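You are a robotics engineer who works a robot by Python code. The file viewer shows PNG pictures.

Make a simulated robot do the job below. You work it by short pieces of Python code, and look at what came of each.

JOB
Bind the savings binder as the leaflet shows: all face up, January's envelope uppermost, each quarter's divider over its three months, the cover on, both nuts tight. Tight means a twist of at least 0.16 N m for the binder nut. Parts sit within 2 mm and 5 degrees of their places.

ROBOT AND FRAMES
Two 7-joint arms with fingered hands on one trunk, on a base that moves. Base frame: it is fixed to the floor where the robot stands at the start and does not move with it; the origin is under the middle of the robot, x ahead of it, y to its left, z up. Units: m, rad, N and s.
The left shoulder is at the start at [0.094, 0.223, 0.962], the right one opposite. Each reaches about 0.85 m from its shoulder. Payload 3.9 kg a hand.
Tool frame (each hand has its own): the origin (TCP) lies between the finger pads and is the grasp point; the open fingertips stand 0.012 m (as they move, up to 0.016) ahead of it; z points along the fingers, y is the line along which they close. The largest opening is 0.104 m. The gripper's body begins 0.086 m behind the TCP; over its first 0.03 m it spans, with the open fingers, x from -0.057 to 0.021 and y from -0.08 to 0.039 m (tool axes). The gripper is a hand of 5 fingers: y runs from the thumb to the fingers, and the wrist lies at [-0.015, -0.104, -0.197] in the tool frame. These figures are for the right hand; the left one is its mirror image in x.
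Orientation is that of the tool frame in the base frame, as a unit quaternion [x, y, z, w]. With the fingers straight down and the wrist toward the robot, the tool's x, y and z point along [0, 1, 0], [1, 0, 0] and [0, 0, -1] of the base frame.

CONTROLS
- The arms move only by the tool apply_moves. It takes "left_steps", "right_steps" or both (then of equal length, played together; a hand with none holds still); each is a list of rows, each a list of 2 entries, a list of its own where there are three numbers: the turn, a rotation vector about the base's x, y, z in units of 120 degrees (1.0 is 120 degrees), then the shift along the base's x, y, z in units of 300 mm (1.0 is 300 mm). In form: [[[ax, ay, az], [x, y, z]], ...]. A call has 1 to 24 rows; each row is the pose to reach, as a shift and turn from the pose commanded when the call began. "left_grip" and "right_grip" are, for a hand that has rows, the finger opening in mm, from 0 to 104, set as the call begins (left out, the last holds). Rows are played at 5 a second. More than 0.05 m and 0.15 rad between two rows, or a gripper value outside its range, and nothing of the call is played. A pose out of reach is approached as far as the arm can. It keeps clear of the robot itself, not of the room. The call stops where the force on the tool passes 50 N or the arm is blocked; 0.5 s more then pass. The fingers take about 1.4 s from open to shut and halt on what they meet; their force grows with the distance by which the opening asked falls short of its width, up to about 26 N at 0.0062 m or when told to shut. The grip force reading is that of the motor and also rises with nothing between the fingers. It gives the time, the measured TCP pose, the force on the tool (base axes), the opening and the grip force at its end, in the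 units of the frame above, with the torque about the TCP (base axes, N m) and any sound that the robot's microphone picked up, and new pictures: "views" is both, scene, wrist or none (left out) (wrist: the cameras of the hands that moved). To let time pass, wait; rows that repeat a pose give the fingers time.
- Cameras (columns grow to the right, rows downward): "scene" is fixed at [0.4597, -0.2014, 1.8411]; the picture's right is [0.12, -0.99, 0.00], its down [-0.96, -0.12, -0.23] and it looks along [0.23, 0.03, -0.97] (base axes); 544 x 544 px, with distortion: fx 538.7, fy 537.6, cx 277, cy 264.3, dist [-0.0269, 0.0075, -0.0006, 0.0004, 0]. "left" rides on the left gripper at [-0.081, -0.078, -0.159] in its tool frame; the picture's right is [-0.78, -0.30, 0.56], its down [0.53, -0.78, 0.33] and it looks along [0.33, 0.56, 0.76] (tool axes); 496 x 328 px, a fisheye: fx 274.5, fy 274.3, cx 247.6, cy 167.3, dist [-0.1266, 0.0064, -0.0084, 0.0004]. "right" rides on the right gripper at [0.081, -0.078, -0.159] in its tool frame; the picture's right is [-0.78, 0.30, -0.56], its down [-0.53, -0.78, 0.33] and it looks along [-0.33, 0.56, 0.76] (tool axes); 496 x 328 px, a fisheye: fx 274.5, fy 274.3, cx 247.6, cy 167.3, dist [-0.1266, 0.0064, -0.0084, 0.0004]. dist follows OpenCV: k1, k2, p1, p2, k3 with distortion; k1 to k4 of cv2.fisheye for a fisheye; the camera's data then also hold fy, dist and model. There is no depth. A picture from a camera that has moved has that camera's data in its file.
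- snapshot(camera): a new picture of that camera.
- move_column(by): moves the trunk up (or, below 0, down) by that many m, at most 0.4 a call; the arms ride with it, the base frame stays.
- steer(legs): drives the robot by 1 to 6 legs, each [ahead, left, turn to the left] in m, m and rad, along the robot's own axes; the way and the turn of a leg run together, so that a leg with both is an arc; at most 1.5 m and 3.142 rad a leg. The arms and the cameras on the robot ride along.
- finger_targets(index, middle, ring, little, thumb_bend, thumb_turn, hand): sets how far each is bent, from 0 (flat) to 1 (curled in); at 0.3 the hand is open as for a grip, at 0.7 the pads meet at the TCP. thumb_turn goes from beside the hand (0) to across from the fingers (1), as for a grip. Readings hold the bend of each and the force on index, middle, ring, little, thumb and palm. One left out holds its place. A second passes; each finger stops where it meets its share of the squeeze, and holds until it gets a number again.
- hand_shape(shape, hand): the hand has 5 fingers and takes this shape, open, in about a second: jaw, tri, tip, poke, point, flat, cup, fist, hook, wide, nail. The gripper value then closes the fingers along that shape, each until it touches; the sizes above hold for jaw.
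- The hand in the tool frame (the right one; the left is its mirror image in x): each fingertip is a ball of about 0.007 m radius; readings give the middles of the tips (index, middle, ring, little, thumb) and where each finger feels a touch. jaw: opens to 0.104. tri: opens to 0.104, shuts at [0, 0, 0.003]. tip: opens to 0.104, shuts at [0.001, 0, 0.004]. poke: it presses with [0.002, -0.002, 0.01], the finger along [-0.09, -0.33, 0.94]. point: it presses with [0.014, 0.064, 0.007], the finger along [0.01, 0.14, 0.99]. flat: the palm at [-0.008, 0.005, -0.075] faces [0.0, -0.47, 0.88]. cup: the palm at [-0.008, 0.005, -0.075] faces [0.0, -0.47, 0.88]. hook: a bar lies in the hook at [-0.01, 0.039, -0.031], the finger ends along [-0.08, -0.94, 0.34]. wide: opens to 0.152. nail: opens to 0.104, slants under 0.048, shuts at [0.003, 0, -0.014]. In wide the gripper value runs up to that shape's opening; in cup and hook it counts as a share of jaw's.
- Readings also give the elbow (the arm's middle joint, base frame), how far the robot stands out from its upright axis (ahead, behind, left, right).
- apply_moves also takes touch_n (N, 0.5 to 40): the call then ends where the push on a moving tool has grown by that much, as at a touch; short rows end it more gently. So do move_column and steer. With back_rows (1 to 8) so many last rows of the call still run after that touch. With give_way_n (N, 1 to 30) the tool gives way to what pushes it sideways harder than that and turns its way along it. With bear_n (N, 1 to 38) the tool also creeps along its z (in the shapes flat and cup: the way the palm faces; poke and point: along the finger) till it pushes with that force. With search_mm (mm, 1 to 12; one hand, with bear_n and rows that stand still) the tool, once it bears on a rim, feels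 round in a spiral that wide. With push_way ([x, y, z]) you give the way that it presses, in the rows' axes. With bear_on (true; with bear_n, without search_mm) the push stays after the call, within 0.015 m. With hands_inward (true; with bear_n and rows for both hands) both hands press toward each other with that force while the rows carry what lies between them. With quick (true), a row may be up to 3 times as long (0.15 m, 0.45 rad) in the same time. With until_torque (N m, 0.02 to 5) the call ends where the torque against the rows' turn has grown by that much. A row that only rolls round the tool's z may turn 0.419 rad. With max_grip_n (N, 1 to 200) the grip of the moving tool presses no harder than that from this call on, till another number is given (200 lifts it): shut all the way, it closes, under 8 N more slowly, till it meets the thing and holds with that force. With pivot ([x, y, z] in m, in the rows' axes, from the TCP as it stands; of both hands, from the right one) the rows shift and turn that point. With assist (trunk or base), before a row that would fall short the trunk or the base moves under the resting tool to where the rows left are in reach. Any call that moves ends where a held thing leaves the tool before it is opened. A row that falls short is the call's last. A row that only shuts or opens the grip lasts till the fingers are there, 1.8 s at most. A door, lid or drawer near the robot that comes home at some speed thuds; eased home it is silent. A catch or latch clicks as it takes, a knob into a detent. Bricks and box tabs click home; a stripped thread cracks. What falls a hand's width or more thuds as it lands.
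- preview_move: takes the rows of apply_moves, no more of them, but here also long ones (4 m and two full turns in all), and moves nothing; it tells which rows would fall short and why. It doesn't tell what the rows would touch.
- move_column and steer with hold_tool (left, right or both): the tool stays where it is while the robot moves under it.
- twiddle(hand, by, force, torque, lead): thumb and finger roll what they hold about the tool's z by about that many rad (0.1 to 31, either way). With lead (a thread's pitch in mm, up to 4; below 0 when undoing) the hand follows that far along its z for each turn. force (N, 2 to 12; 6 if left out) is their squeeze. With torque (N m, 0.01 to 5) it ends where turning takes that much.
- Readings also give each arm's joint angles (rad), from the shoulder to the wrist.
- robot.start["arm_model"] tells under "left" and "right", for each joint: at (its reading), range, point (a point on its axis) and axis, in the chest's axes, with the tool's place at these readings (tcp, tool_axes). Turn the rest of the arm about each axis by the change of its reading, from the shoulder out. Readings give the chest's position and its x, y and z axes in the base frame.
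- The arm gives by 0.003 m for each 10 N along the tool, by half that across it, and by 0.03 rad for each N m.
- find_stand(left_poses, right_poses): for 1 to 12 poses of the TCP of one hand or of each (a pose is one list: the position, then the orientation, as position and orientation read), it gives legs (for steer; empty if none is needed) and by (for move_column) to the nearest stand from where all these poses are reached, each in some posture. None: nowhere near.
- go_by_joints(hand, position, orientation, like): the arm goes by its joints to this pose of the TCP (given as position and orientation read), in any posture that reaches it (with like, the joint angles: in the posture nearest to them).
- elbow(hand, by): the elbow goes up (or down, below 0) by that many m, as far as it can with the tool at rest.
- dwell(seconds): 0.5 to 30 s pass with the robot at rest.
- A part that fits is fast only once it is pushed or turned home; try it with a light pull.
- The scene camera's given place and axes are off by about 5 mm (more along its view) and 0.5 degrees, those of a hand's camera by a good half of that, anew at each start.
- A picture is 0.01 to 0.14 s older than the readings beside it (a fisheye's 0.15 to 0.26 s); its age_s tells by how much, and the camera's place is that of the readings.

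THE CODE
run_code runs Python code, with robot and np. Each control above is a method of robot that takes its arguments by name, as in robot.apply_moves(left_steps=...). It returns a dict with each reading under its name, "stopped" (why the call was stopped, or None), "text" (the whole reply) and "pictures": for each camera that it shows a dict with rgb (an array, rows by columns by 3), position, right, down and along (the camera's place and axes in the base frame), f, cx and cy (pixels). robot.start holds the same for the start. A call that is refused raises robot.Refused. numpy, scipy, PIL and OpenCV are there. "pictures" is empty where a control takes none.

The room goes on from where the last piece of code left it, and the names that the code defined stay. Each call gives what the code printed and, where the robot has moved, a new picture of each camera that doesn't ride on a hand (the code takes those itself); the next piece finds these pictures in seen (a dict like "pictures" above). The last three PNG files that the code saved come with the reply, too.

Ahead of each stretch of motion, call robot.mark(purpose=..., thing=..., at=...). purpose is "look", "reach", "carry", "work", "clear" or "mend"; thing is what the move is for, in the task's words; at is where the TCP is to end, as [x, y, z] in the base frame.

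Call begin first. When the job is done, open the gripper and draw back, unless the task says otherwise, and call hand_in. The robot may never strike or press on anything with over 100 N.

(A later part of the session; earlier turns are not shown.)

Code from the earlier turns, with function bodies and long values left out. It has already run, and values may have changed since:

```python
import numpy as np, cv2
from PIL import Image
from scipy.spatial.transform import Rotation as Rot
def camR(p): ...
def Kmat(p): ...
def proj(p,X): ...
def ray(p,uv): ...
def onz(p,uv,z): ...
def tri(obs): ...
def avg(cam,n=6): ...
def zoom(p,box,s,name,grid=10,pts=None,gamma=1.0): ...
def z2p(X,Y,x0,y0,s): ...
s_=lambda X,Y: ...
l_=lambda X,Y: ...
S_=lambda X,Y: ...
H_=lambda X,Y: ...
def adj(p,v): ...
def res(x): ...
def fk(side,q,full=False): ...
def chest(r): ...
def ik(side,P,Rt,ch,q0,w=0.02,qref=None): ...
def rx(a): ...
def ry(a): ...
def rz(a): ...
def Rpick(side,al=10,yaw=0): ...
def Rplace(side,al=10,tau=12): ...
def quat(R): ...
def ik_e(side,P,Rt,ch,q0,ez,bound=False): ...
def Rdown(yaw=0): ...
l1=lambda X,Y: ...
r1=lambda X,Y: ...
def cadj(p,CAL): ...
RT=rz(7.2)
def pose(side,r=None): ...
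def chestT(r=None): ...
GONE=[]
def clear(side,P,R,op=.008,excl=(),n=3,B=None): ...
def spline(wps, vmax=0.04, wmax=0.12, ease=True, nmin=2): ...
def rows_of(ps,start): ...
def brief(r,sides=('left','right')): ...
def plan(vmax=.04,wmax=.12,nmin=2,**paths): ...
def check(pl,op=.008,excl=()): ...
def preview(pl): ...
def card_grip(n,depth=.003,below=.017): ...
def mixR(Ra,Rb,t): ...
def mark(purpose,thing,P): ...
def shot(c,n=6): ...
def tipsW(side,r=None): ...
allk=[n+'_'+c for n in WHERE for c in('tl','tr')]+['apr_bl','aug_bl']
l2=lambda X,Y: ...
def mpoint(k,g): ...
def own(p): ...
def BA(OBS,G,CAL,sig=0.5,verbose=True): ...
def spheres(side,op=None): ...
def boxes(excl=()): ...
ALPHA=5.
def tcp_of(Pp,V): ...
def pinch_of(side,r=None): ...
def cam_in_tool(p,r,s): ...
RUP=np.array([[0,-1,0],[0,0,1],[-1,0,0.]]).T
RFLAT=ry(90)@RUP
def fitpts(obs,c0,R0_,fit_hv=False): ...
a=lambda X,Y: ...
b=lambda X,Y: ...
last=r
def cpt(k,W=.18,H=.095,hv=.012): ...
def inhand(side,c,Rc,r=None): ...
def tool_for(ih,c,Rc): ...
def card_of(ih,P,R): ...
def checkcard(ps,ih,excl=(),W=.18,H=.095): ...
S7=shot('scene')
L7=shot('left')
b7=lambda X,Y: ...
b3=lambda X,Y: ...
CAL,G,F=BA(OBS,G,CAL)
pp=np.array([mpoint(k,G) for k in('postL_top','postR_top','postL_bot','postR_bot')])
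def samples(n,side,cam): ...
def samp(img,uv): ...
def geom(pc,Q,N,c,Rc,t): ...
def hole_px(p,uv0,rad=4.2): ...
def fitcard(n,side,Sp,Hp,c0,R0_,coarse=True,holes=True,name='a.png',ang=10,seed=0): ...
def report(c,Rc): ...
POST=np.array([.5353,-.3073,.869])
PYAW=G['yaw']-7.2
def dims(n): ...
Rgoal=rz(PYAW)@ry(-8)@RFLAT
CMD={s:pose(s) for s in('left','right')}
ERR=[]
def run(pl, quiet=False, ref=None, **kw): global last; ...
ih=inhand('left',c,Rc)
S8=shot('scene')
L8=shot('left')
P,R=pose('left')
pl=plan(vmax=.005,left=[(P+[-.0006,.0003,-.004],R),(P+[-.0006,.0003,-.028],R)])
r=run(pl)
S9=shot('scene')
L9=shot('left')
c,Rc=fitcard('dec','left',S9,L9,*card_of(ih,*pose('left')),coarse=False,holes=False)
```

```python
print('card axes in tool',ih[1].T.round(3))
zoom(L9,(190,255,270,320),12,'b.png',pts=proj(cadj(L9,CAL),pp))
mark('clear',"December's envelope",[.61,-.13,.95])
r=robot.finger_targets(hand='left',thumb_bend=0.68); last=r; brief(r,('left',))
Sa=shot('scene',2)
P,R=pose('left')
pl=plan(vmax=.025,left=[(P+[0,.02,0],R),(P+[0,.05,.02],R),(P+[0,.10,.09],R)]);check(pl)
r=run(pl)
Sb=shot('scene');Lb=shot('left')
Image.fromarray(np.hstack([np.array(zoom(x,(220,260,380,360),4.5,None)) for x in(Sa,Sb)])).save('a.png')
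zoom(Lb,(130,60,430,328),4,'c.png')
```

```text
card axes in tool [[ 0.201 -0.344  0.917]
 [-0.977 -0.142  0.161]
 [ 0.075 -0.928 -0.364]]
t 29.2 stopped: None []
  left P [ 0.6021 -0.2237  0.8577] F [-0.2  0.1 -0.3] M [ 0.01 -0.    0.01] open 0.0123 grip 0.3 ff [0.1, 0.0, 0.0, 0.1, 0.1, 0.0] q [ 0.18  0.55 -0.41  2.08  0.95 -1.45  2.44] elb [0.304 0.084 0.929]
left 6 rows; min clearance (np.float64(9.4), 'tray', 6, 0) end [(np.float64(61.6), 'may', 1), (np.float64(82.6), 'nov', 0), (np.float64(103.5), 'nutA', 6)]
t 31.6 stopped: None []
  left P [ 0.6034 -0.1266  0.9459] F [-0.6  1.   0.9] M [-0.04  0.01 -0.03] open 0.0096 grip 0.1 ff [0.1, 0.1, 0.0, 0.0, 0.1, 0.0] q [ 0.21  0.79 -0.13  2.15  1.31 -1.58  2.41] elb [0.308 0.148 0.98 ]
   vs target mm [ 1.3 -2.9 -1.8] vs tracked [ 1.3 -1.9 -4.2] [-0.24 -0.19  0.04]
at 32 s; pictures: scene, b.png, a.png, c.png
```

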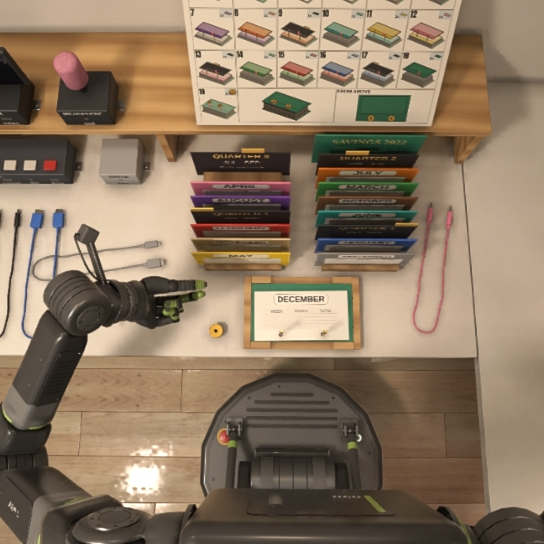

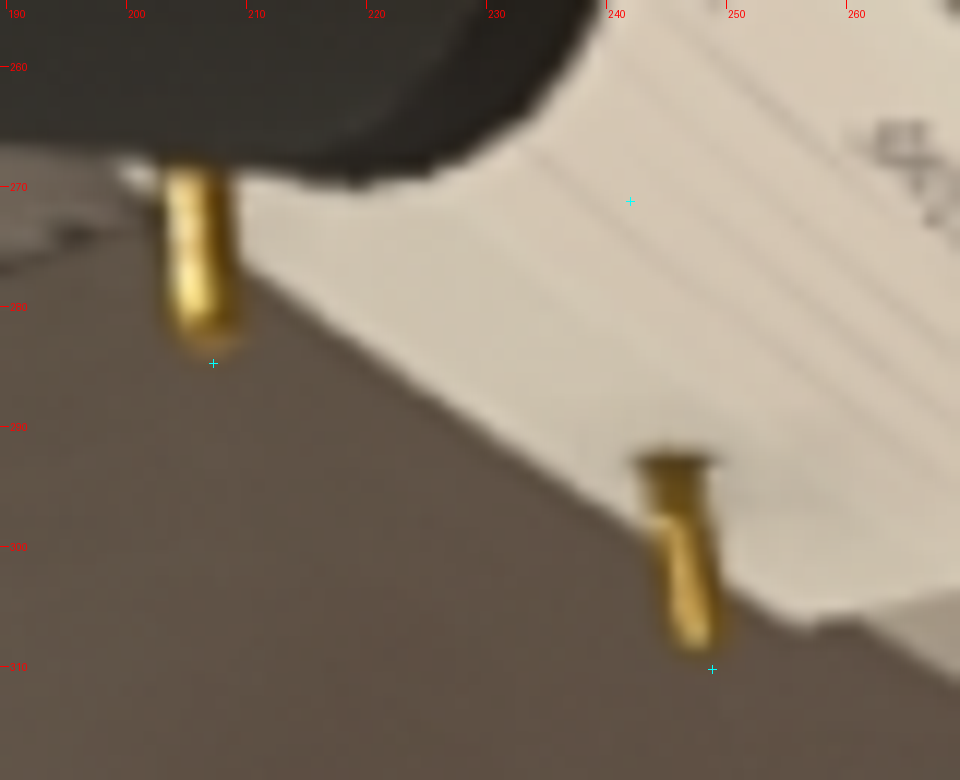

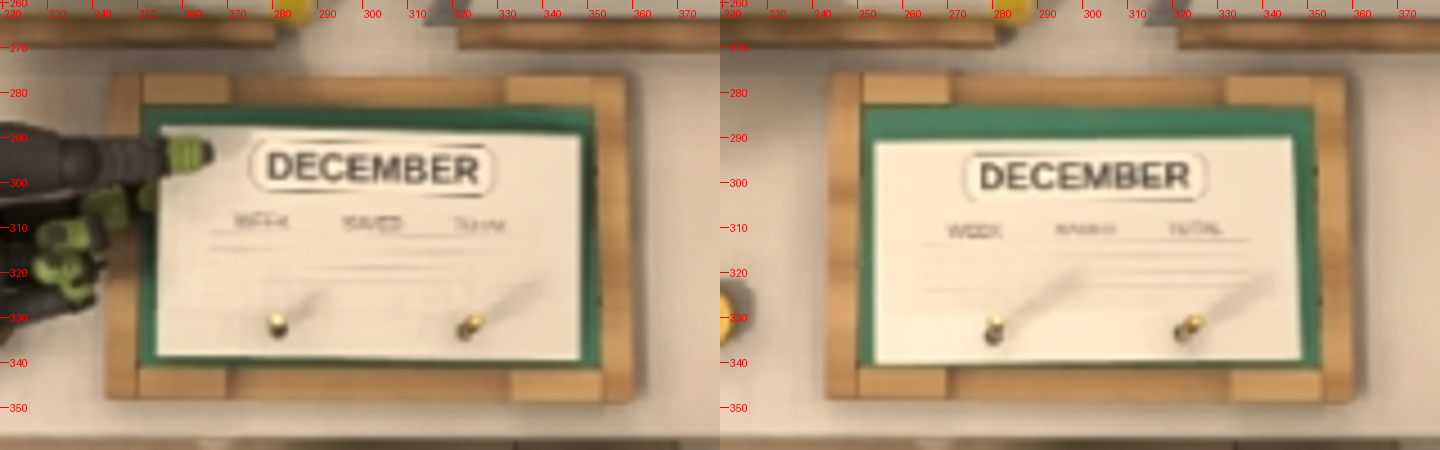

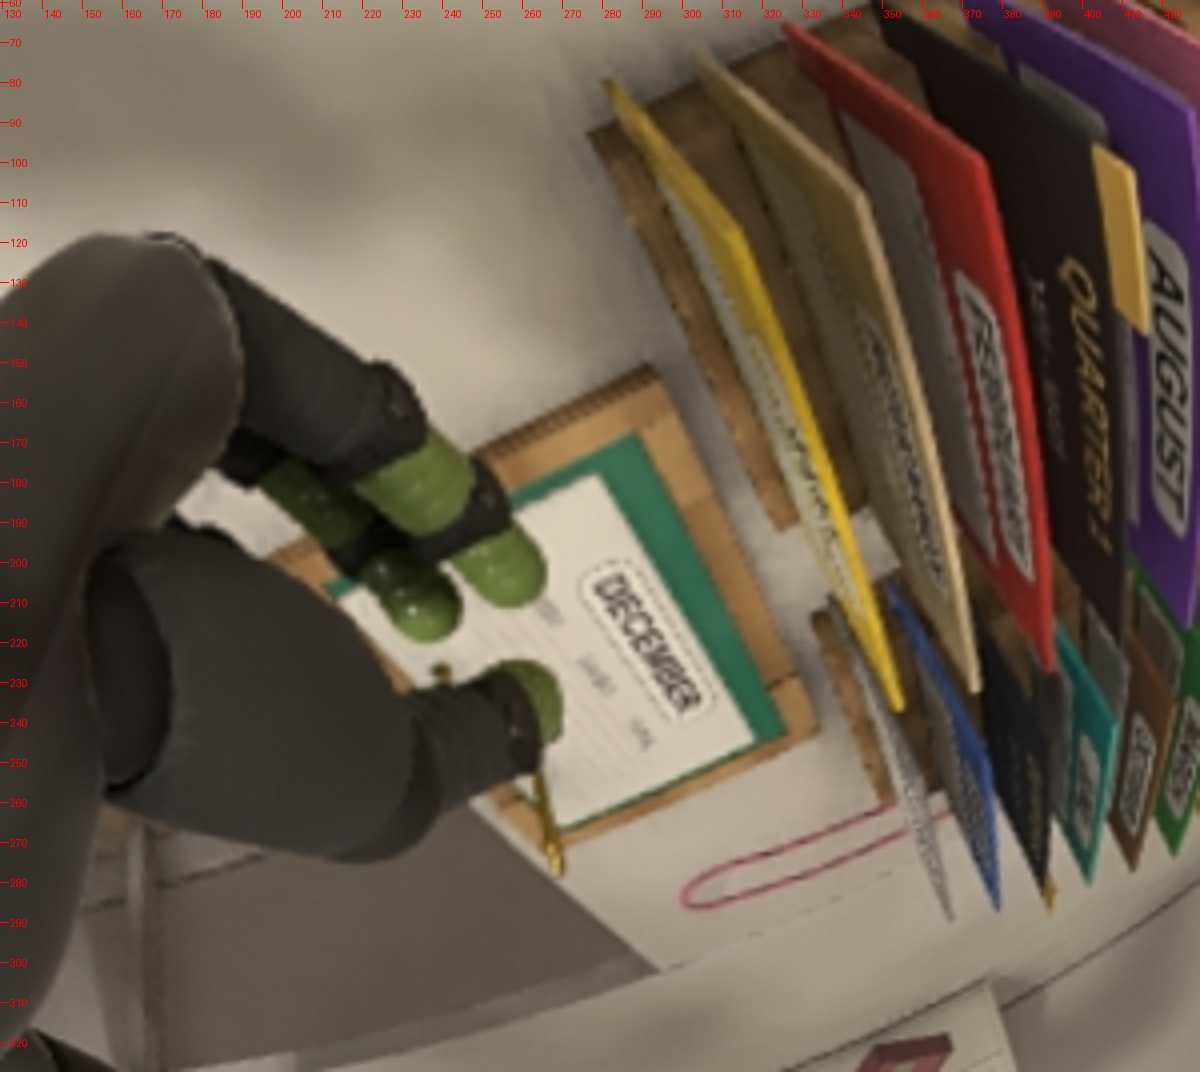

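```python
POST=np.array([.5353,-.3073,.866])
t,C=cam_in_tool(Lb,last,'left');print(t.round(4))
gp=card_grip('nov',.0065,.016)
mark('reach',"November's envelope",gp)
last=robot.hand_shape(shape='tri',hand='left');print(last['left_fingertips'],last['left_bend'])
t,C=cam_in_tool(shot('left',1),last,'left');print(t.round(4),pose('left')[0].round(4))
def spheres(side,op=None):
    S=[]
    for x in(.006,-.0115):
        S+=[(x,.011,.004,.007),(x,.025,-.009,.0085),(x,.036,-.031,.0095),(x,.034,-.055,.009),(x,.032,-.078,.012)]
    for x,dz in((-.027,0),(-.043,-.006)):
        S+=[(x*.85,-.023,-.028+dz,.007),(x*.92,0,-.024+dz,.008),(x,.021,-.032+dz,.0095),(x,.026,-.055+dz,.009),(x*1.03,.03,-.078+dz*.5,.012)]
    S+=[(0,-.011,.003,.0075),(0,-.016,-.018,.011),(0,-.03,-.053,.011),(0,-.03,-.08,.016),(.002,0,-.105,.02),(-.02,0,-.105,.02),(-.039,0,-.105,.02),(-.015,-.055,-.132,.04),(-.015,-.104,-.197,.055),(.085,-.086,-.17,.026),(.045,-.08,-.165,.012)]
    S=np.array(S)
    if side=='left': S[:,0]*=-1
    return S
PSI=10.;PC=np.array([0,0,.0035]);V=Rpick('left',ALPHA)
P,R=pose('left');Pt,Rt=tcp_of(gp+[0,.025,0],V)
pl=plan(vmax=.03,wmax=.12,left=[(np.array([.63,-.07,.93]),mixR(R,Rt,.5)),(Pt,Rt)]);check(pl);preview(pl)
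```

```text
[-0.0798 -0.078  -0.1599]
[[-0.0091, 0.0567, 0.0029], [0.009, 0.0579, 0.0045], [0.0239, -0.0092, -0.0553], [0.0361, -0.0095, -0.0634], [0.0003, -0.0593, 0.0014]] [0.31, 0.31, 0.96, 0.97, 0.33, 0.97]
[-0.0797 -0.0782 -0.16  ] [ 0.6034 -0.1267  0.946 ]
left 13 rows; min clearance (np.float64(12.2), 'nov', 20, 12) end [(np.float64(12.2), 'nov', 20), (np.float64(13.4), 'may', 20), (np.float64(15.8), 'feb', 0)]
every row is in reach
left fingertips at the last pose, as now bent (base frame): [[0.755, 0.021, 0.905], [0.756, 0.023, 0.887], [0.674, 0.061, 0.876], [0.672, 0.069, 0.865], [0.644, -0.011, 0.894]]
at 32 s; pictures: scene
```

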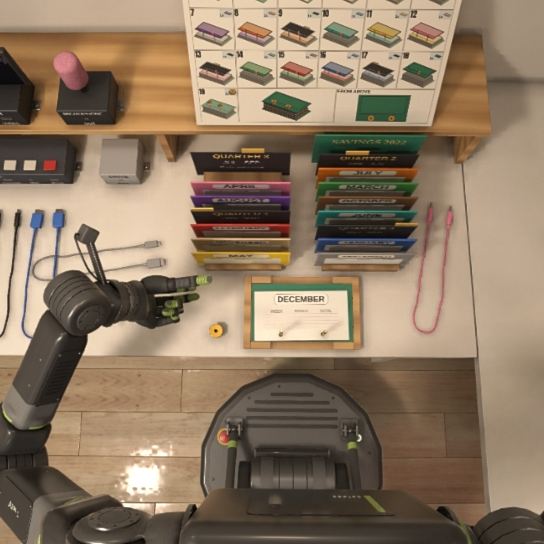

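```python
_sp=spheres
def spheres(side,op=None):
    S=_sp(side); sg=1 if side=='right' else -1; S[:10,0]+=sg*.003; return S
r=run(pl,left_grip=7);print(r['left_fingertips'],r['left_bend'],pinch_of('left')[0],gp)
S3b=shot('scene');L3b=shot('left');t,C=cam_in_tool(L3b,last,'left');print(t.round(4))
pts=np.array([mpoint(k,G) for k in allk])
zoom(S3b,(140,205,225,275),14,'a.png',pts=proj(cadj(S3b,CAL),np.r_[pts,tipsW('left')]));zoom(L3b,(180,150,380,328),6,'b.png',pts=proj(cadj(L3b,CAL),np.r_[pts,tipsW('left')]))
```

```text
t 36.2 stopped: None []
  left P [ 0.6971 -0.0785  0.8937] F [-0.4  0.3 -0.5] M [-0.02  0.02  0.01] open 0.0055 grip 0.0 ff [0.1, 0.0, 0.0, 0.0, 0.1, 0.1] q [ 0.01  0.37  0.18  1.56  1.83 -0.92  0.04] elb [0.263 0.038 0.899]
   vs target mm [0.1 2.6 0.1] vs tracked [ 1.4  0.7 -4. ] [-0.06 -0.28  0.16]
[[-0.009, 0.0097, 0.0038], [0.0085, 0.0115, 0.0035], [0.0247, -0.0074, -0.055], [0.036, -0.0085, -0.0624], [-0.0005, -0.0118, 0.0031]] [0.67, 0.67, 0.95, 0.96, 0.68, 1.0] [ 0.69769638 -0.08191237  0.89340218] [ 0.69753663 -0.10954907  0.89329281]
[-0.082  -0.0793 -0.1594]
at 36 s; pictures: scene, a.png, b.png
```

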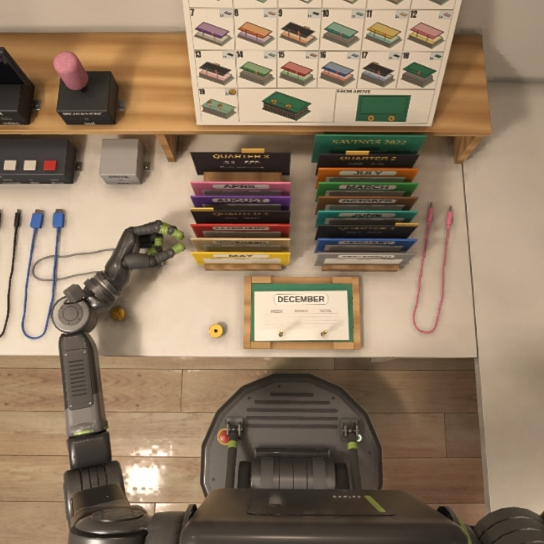

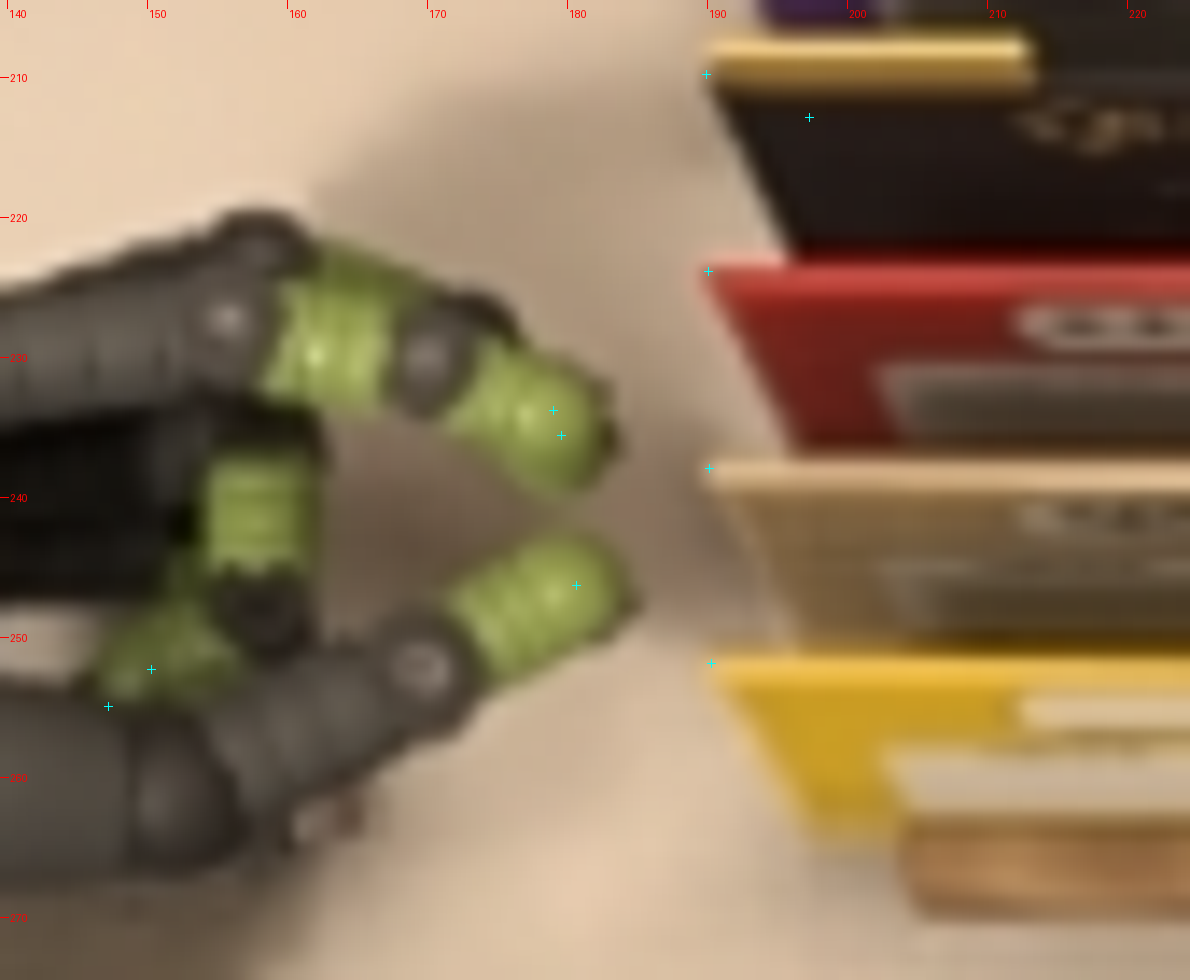

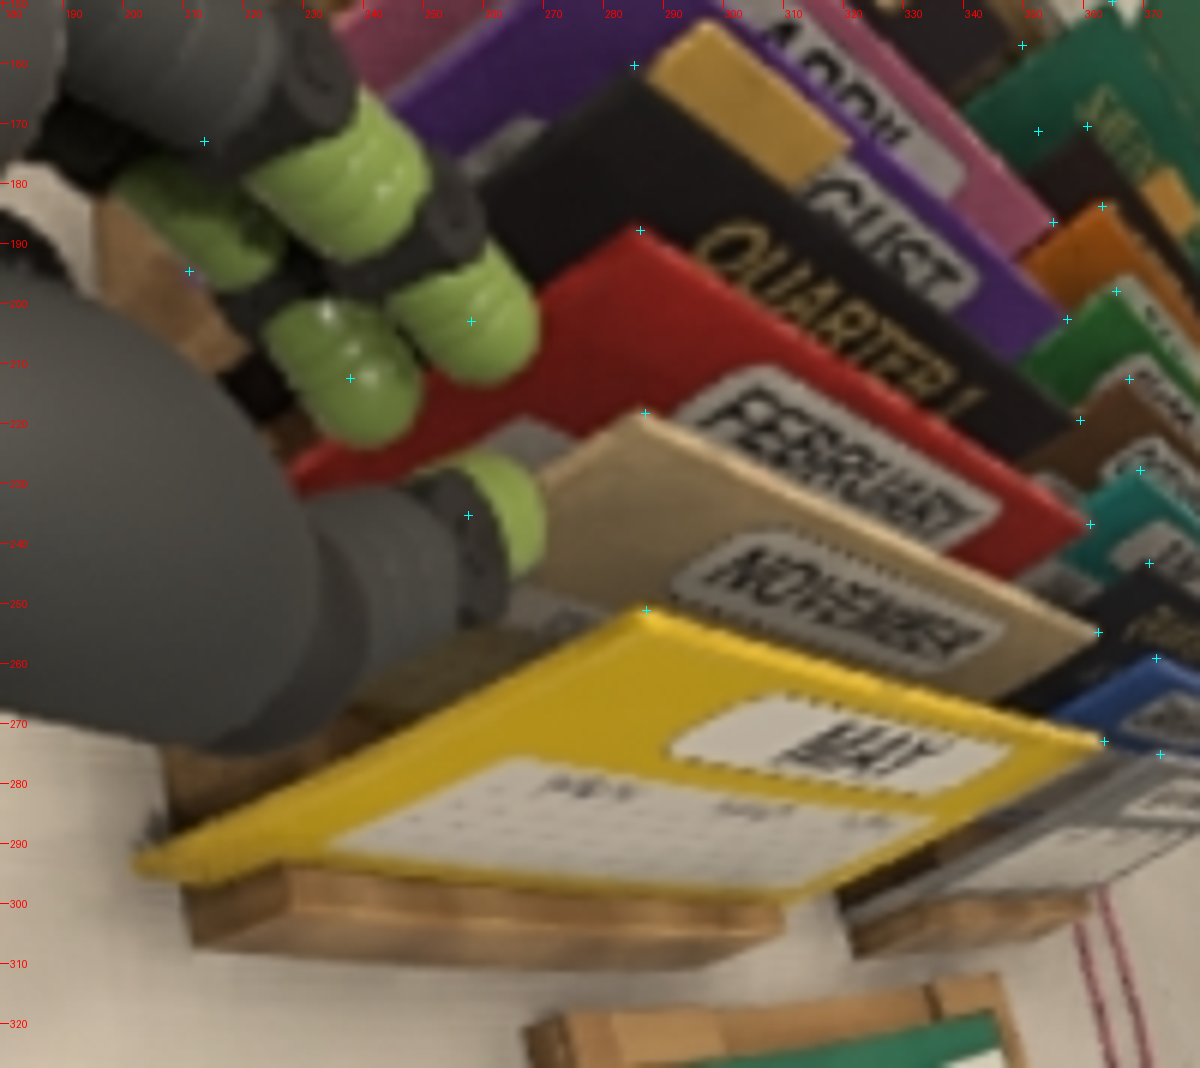

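```python
pl=plan(vmax=.009,left=[tcp_of(gp+[.0003,0,0],V)])
r=run(pl);print(r['left_fingertips'],pinch_of('left')[0])
Sx=shot('scene',3)
r=run({'left':[pose('left')]},left_grip=0);print(r['left_fingertips'],r['left_touch'],r['left_bend'])
S4b=shot('scene');L4b=shot('left')
Image.fromarray(np.hstack([np.array(zoom(x,(150,205,225,275),9,None,pts=proj(cadj(x,CAL),pts))) for x in(Sx,S4b)])).save('a.png');zoom(L4b,(180,150,380,328),6,'b.png',pts=proj(cadj(L4b,CAL),np.r_[pts,tipsW('left')]))
```

```text
t 37.2 stopped: None []
  left P [ 0.697  -0.1082  0.8957] F [ 0.4  1.5 -0.3] M [-0.03 -0.02 -0.02] open 0.0055 grip 0.0 ff [0.0, 0.6, 0.1, 0.0, 0.9, 0.0] q [ 0.01  0.34  0.14  1.6   1.78 -0.87  0.08] elb [0.259 0.032 0.898]
   vs target mm [-0.2 -2.1  2.1] vs tracked [ 1.2 -1.4 -1.9] [-0.03  0.2  -0.1 ]
[[-0.009, 0.0097, 0.0038], [0.0085, 0.0115, 0.0035], [0.0247, -0.0074, -0.055], [0.036, -0.0085, -0.0624], [-0.001, -0.0104, 0.0029]] [ 0.69762343 -0.11165094  0.89539252]
t 38.5 stopped: None []
  left P [ 0.6959 -0.1093  0.8955] F [0.2 0.5 0.9] M [-0.05 -0.04 -0.01] open 0.0 grip 26.1 ff [12.5, 12.3, 0.0, 0.1, 24.5, 0.0] q [ 0.01  0.34  0.14  1.61  1.77 -0.87  0.08] elb [0.259 0.032 0.898]
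   vs target mm [-1.1 -1.1 -0.2] vs tracked [ 0.1 -2.5 -2.1] [-0.03  0.2  -0.1 ]
[[-0.0056, 0.006, 0.0038], [0.008, 0.0065, 0.0028], [0.0234, -0.0067, -0.062], [0.0355, -0.008, -0.0675], [0.0002, -0.0058, 0.0024]] [[-0.0064, 0.0017, 0.0035], [0.0079, 0.0019, 0.0032], None, None, [0.0, -0.0003, 0.0033]] [0.7, 0.7, 0.99, 1.0, 0.71, 1.0]
at 39 s; pictures: scene, a.png, b.png
```

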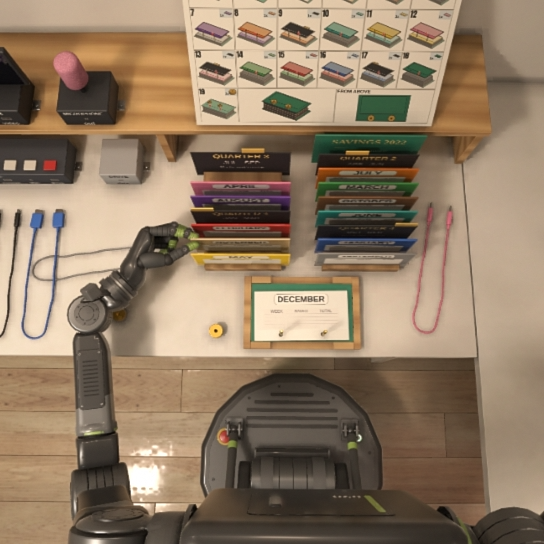

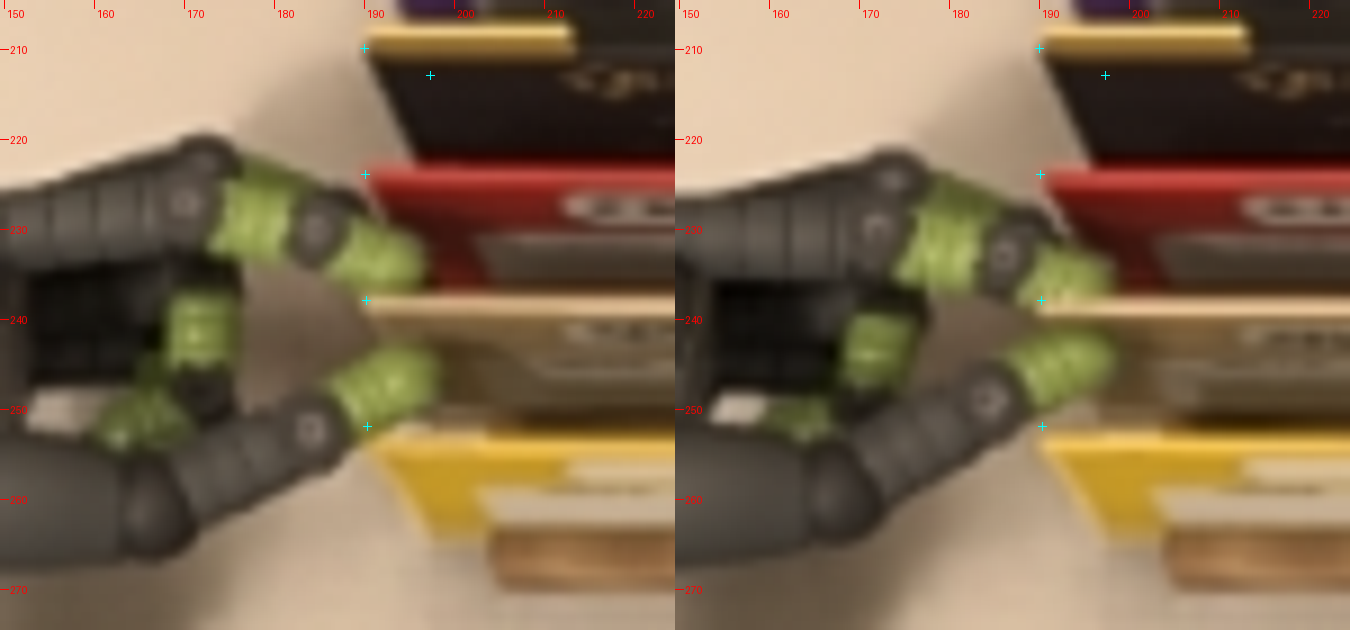

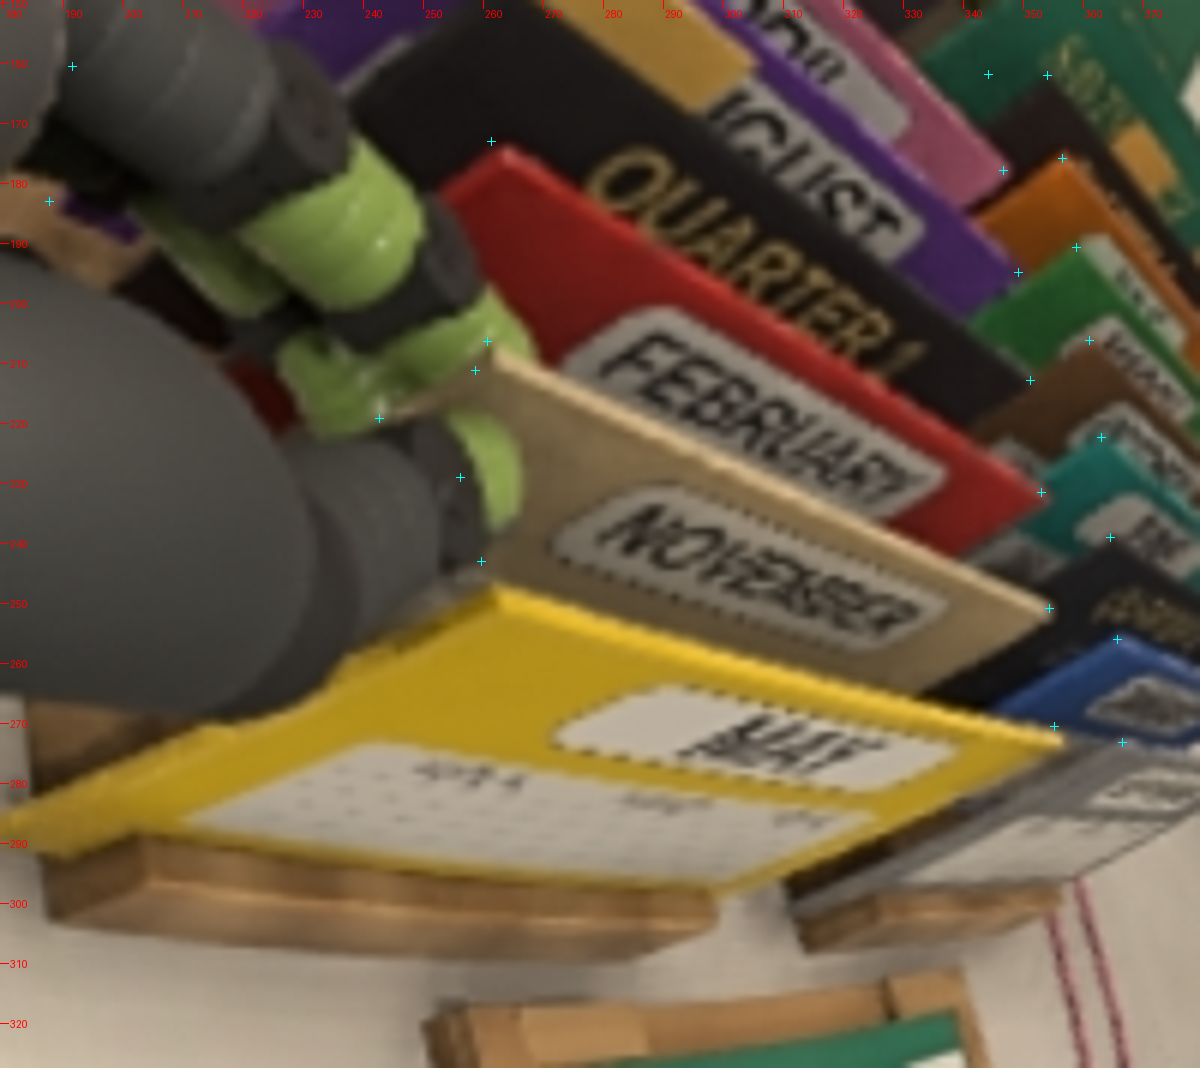

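```python
mark('carry',"November's envelope",[.6,-.224,.85])
Pp,Vv=pinch_of('left'); c0=np.array([RT.T@mpoint('nov_bl',G),RT.T@mpoint('nov_br',G)]).mean(0)+[-.00125,0,.011]
PSI=4.5
ih=inhand('left',c0,RUP); 
P1,R1_=tcp_of(Pp,V); ih=(R1_.T@(c0-P1),R1_.T@RUP)
pl=plan(vmax=.025,wmax=.1,left=[(P1+[0,0,.008],R1_),(P1+[0,0,.105],R1_)])
r=run(pl);print(r['left_fingertips'],r['left_touch'])
S5b=shot('scene');L5b=shot('left')
c,Rc=fitcard('nov','left',S5b,L5b,*card_of(ih,*pose('left')),holes=False,ang=5)
print(c,np.degrees(Rot.from_matrix(Rc@RUP.T).as_rotvec()));print('tips in card',((tipsW('left')@RT-c)@Rc).round(4))
```

```text
t 40.1 stopped: None []
  left P [ 0.6962 -0.1084  1.001 ] F [ 1.   0.3 -0.2] M [ 0.02  0.02 -0.04] open 0.0 grip 26.3 ff [12.9, 12.1, 0.0, 0.0, 24.8, 0.1] q [ 0.1   0.51  0.12  1.8   1.73 -0.91  0.43] elb [0.284 0.077 0.923]
   vs target mm [-0.   0.8  0.5] vs tracked [ 0.1 -1.7 -1.6] [ 0.03  0.2  -0.19]
[[-0.0069, 0.005, 0.0047], [0.008, 0.0065, 0.0028], [0.0245, -0.0039, -0.0665], [0.0371, -0.0064, -0.0716], [0.0002, -0.0058, 0.0024]] [[-0.0072, 0.0015, 0.0038], [0.0081, 0.0011, 0.0027], None, None, [0.0003, -0.0009, 0.0026]]
fit ['scene 62/64 med 0.10', 'left 42/42 med 0.28'] hole res px []
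[ 0.690092   -0.18974079  0.9278276 ] [ 2.46843664  0.49905225 -3.11964011]
tips in card [[-0.0803  0.0764 -0.0065]
 [-0.083   0.0616 -0.0078]
 [-0.1511  0.048   0.0115]
 [-0.1563  0.0356  0.0146]
 [-0.0815  0.0693  0.0045]]
at 40 s; pictures: scene, a.png
```

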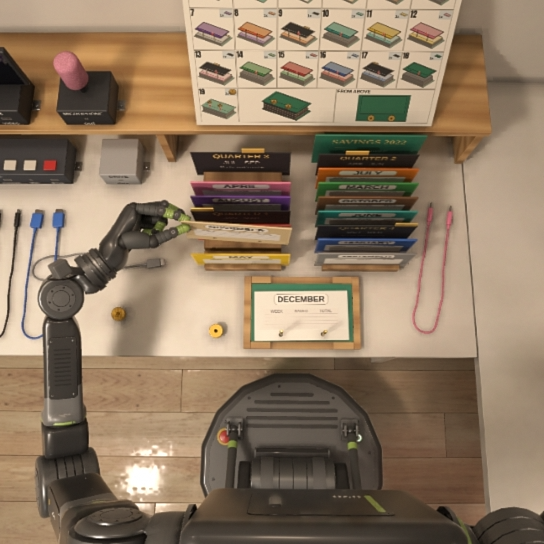

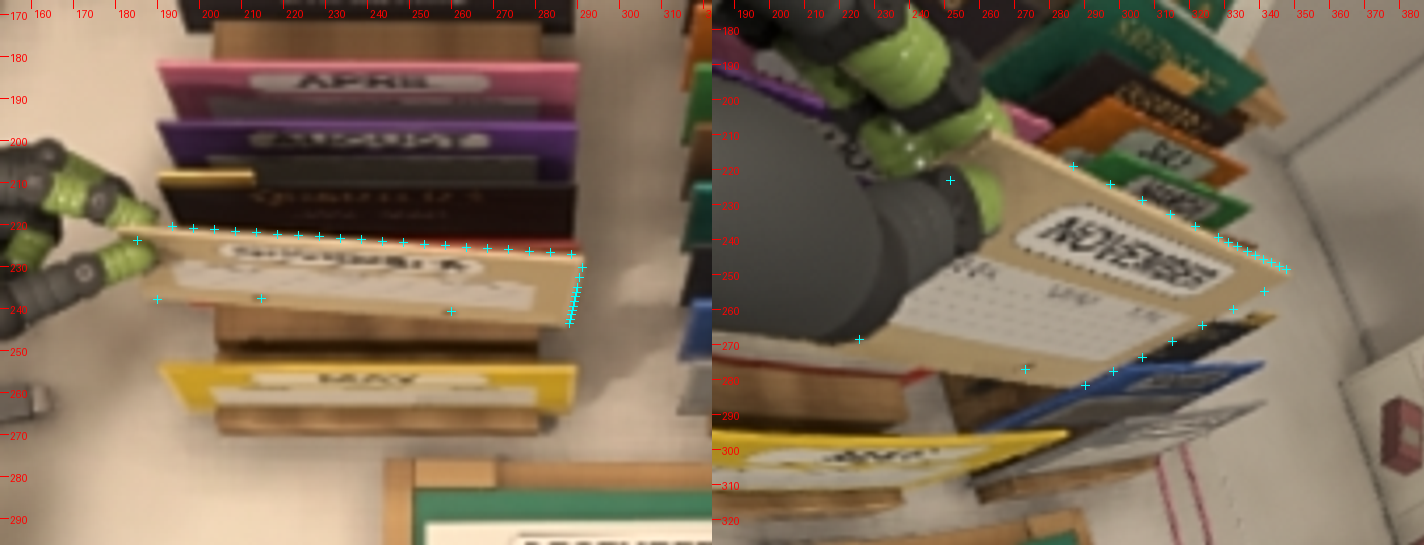

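```python
Rq=V@rx(-10);Pq=np.array([.6971,-.0785,.8937]);pc=cadj(S3b,CAL)
for nm,x,px in(('iDIP',-.009,(427,357)),('iPIP',-.009,(227,318)),('mDIP',.009,(470,338)),('mPIP',.009,(255,257)),('tIP',0,(420,665)),('tMP',0,(190,810))):
    d=RT.T@ray(pc,z2p(*px,140,205,14))[0];o=RT.T@pc['position'];ol=Rq.T@(o-Pq);dl=Rq.T@d;print(nm,(ol+dl*(x-ol[0])/dl[0]).round(4))
def spheres(side,op=None):
    S=[(.009,.011,.004,.007),(.009,.021,-.011,.0085),(.009,.029,-.035,.0095),(.009,.03,-.055,.009),(.009,.032,-.078,.012),
       (-.009,.011,.004,.007),(-.009,.027,-.007,.0085),(-.009,.041,-.029,.0095),(-.01,.037,-.055,.009),(-.011,.034,-.078,.012)]
    for x,dz in((-.027,0),(-.043,-.006)):
        S+=[(x*.85,-.008,-.058+dz,.007),(x*.92,-.006,-.04+dz,.008),(x,.016,-.032+dz,.0095),(x,.024,-.055+dz,.009),(x*1.03,.03,-.078+dz*.5,.012)]
    S+=[(0,-.011,.003,.0075),(0,-.018,-.017,.011),(0,-.03,-.053,.011),(0,-.03,-.08,.016),(.002,0,-.105,.02),(-.02,0,-.105,.02),(-.039,0,-.105,.02),(-.015,-.055,-.132,.04),(-.015,-.104,-.197,.055),(.085,-.086,-.17,.026),(.045,-.08,-.165,.012)]
    S=np.array(S)
    if side=='left': S[:,0]*=-1
    return S
PSI=7.5
GONE.append('nov'); ih=inhand('left',c,Rc)
def goal(tau): return rz(PYAW)@ry(-tau)@RFLAT
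for tau,dz in((6,-.005),(6,-.012),(12,-.015),(14,-.02)): print(tau,dz,clear('left',*tool_for(ih,POST+[0,0,dz],goal(tau)),n=2))
P,R=pose('left');Pe,Re=tool_for(ih,POST+[0,0,.02],goal(7))
pl=plan(vmax=.03,wmax=.12,left=[(np.array([.65,-.155,.985]),mixR(R,Re,.5)),(Pe,Re)]);check(pl);checkcard(pl['left'],ih)
r=run(pl)
def look(n,side,ih,holes=True,coarse=True,ang=4,name='a.png'):
    global Sp,Hp
    Sp=shot('scene');Hp=shot(side)
    c,Rc=fitcard(n,side,Sp,Hp,*card_of(ih,*pose(side)),holes=holes,coarse=coarse,ang=ang,name=name);report(c,Rc)
    ih2=inhand(side,c,Rc);print('in-hand change mm',((ih2[0]-ih[0])*1000).round(1),'deg',np.degrees(Rot.from_matrix(ih2[1]@ih[1].T).as_rotvec()).round(1))
    return ih2
ih=look('nov','left',ih)
```

```text
iDIP [-0.009   0.0193 -0.0115]
iPIP [-0.009   0.0283 -0.0362]
mDIP [ 0.009   0.0269 -0.0067]
mPIP [ 0.009   0.0421 -0.0332]
tIP [-0.     -0.0193 -0.0182]
tMP [ 0.     -0.0342 -0.0496]
6 -0.005 [(np.float64(6.8), 'tray', 7), (np.float64(15.4), 'table', 7)]
6 -0.012 [(np.float64(0.9), 'tray', 7), (np.float64(8.4), 'table', 7)]
12 -0.015 [(np.float64(4.2), 'tray', 7), (np.float64(12.2), 'nutA', 19)]
14 -0.02 [(np.float64(2.0), 'tray', 7), (np.float64(9.4), 'nutA', 19)]
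left 13 rows; min clearance (np.float64(25.8), 'may', 4, 10) end [(np.float64(32.1), 'tray', 7), (np.float64(40.3), 'may', 4), (np.float64(41.5), 'table', 7)]
card clearance [(11, 'may'), (17, 'may'), (27, 'may'), (40, 'may'), (56, 'may'), (68, 'may'), (77, 'may'), (78, 'may'), (71, 'may'), (60, 'may'), (52, 'may'), (51, 'may'), (54, 'sep')]
t 43.1 stopped: None []
  left P [ 0.6049 -0.2197  0.8925] F [-0.4 -0.3 -0.2] M [ 0.02 -0.    0.01] open 0.0 grip 26.1 ff [12.9, 12.2, 0.0, 0.0, 24.8, 0.0] q [ 0.25  0.64 -0.38  1.95  1.35 -1.36  2.05] elb [0.324 0.106 0.948]
   vs target mm [ 0.3  3.1 -1. ] vs tracked [ 0.4  1.5 -2.6] [-0.48  0.11  0.02]
fit ['scene 64/64 med 0.08', 'left 42/42 med 0.17'] hole res px [([0.08, 0.57], 35), ([0.19, 0.22], 56)]
holes - post tips (mm): L [-1.3  2.1 17.1] R [-0.1  2.1 15.9] rot vs flat [ 0.9 -9.   0.8]
in-hand change mm [1.4 2.4 1.3] deg [-1.3 -0.9  1.8]
at 43 s; pictures: scene, a.png
```

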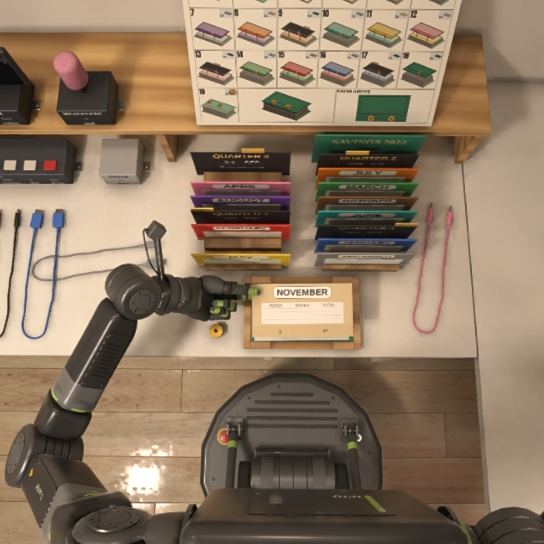

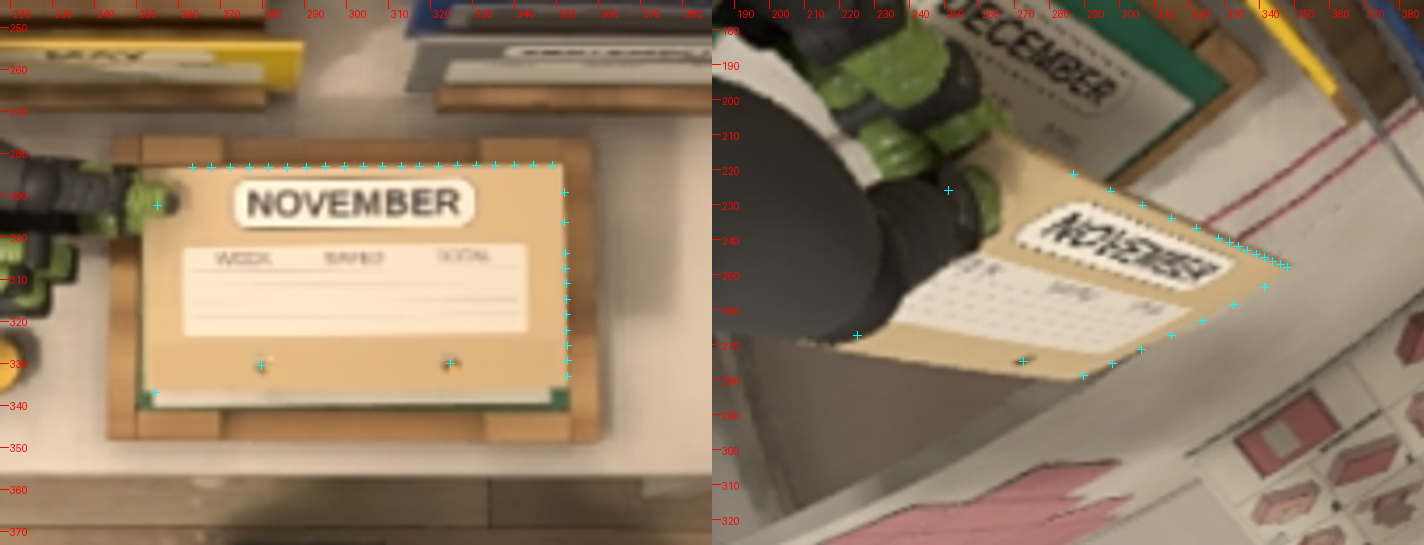

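```python
c,Rc=fitcard('nov','left',Sp,Hp,*card_of(ih,*pose('left')),holes=False,coarse=False,name=None);report(c,Rc);ih=inhand('left',c,Rc)
def align(n,side,ih,dz=.005,tau=6):
    r=run(plan(vmax=.006,wmax=.03,**{side:[tool_for(ih,POST+[0,0,dz],goal(tau))]}))
    ih=look(n,side,ih,holes=False,coarse=False)
    zoom(Sp,(270,320,340,342),20,'c.png',grid=2)
    return ih
ih=align('nov','left',ih)
```

```text
fit ['scene 64/64 med 0.09', 'left 42/42 med 0.15'] hole res px []
holes - post tips (mm): L [-1.2  2.2 17.1] R [-0.1  2.2 15.9] rot vs flat [ 0.9 -9.1  0.7]
t 44.2 stopped: None []
  left P [ 0.6062 -0.2231  0.8772] F [ 0.3  0.6 -0.1] M [ 0.01 -0.   -0.02] open 0.0 grip 26.3 ff [13.0, 12.6, 0.0, 0.0, 25.3, 0.0] q [ 0.27  0.61 -0.4   1.87  1.37 -1.37  2.02] elb [0.327 0.098 0.943]
   vs target mm [-1.  -0.4  1.3] vs tracked [-0.6  1.1 -1.3] [-0.41  0.    0.28]
fit ['scene 58/64 med 0.21', 'left 32/42 med 0.52'] hole res px []
holes - post tips (mm): L [-5.5 -2.4 -2.4] R [-4.6 -2.4 -0.5] rot vs flat [-1.3 -9.4  0.8]
in-hand change mm [4.9 6.9 2.8] deg [ 1.2 -1.   3.3]
at 44 s; pictures: scene, a.png, c.png
```

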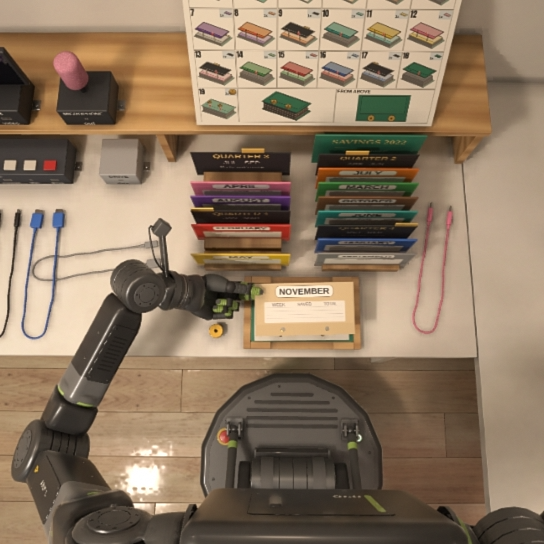

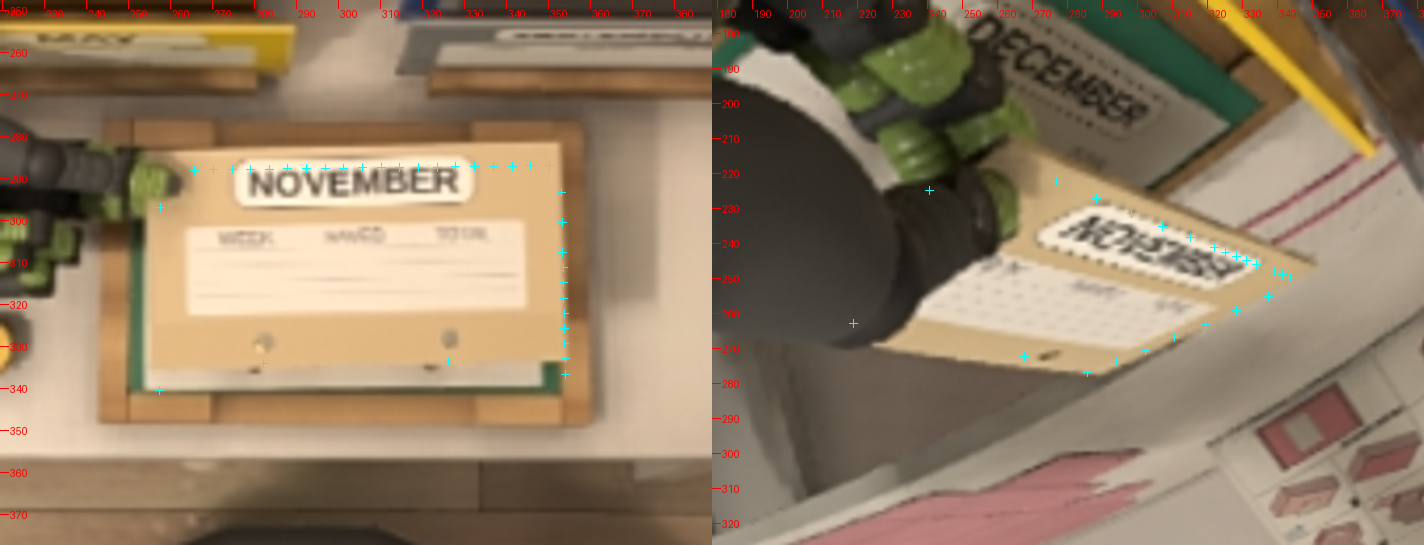

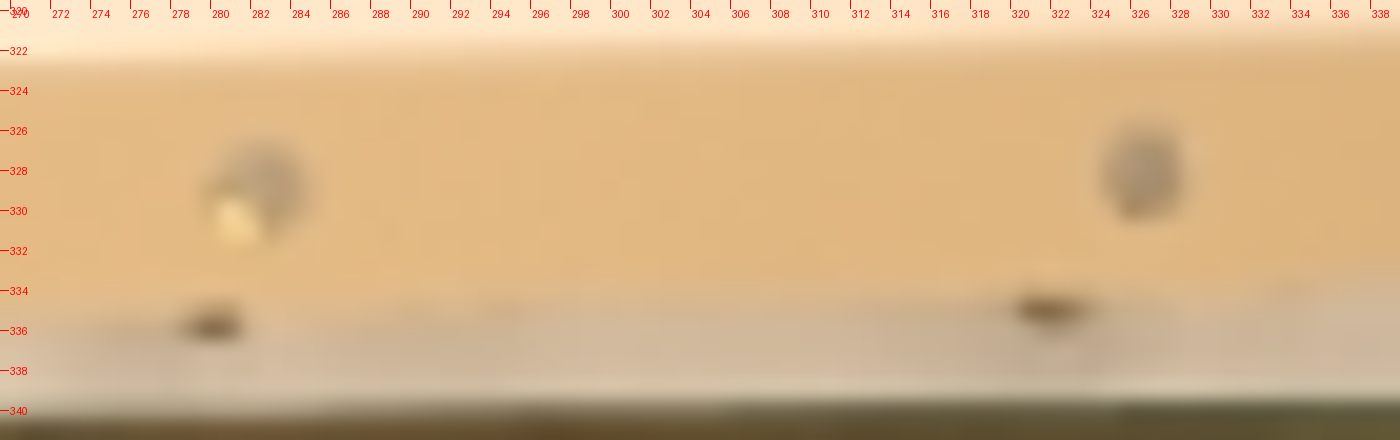

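```python
print(last['left_fingertips'],last['left_touch'],last['left_bend'])
ih0=inhand('left',c,Rc,None)
Hprev=L5b
c,Rc=fitcard('nov','left',Sp,Hp,POST+[.003,-.002,.006],goal(6),holes=False,coarse=True,ang=3);report(c,Rc);ih=inhand('left',c,Rc)
print('tips in card',((tipsW('left')@RT-c)@Rc).round(4))
Image.fromarray(np.hstack([np.array(zoom(x,(200,160,290,250),5.5,None)) for x in(L4b,L5b,Hp)])).save('b.png')
```

```text
[[-0.0091, 0.0053, 0.0036], [0.0087, 0.0061, 0.0047], [0.0245, -0.0039, -0.0665], [0.0371, -0.0064, -0.0716], [0.0002, -0.0058, 0.0024]] [[-0.0082, 0.0006, 0.0048], [0.0081, 0.0013, 0.0031], None, None, [-0.0002, -0.001, 0.0028]] [0.7, 0.7, 1.0, 1.0, 0.71, 1.0]
fit ['scene 64/64 med 0.16', 'left 42/42 med 0.26'] hole res px []
holes - post tips (mm): L [ 2.7 -2.3  4.5] R [ 4.6 -2.3  4.6] rot vs flat [ 0.  -8.   1.3]
tips in card [[-0.0812  0.078  -0.0091]
 [-0.0816  0.0601 -0.0089]
 [-0.1523  0.0508  0.0095]
 [-0.158   0.0388  0.0133]
 [-0.0819  0.0694  0.0026]]
at 44 s; pictures: a.png, b.png
```

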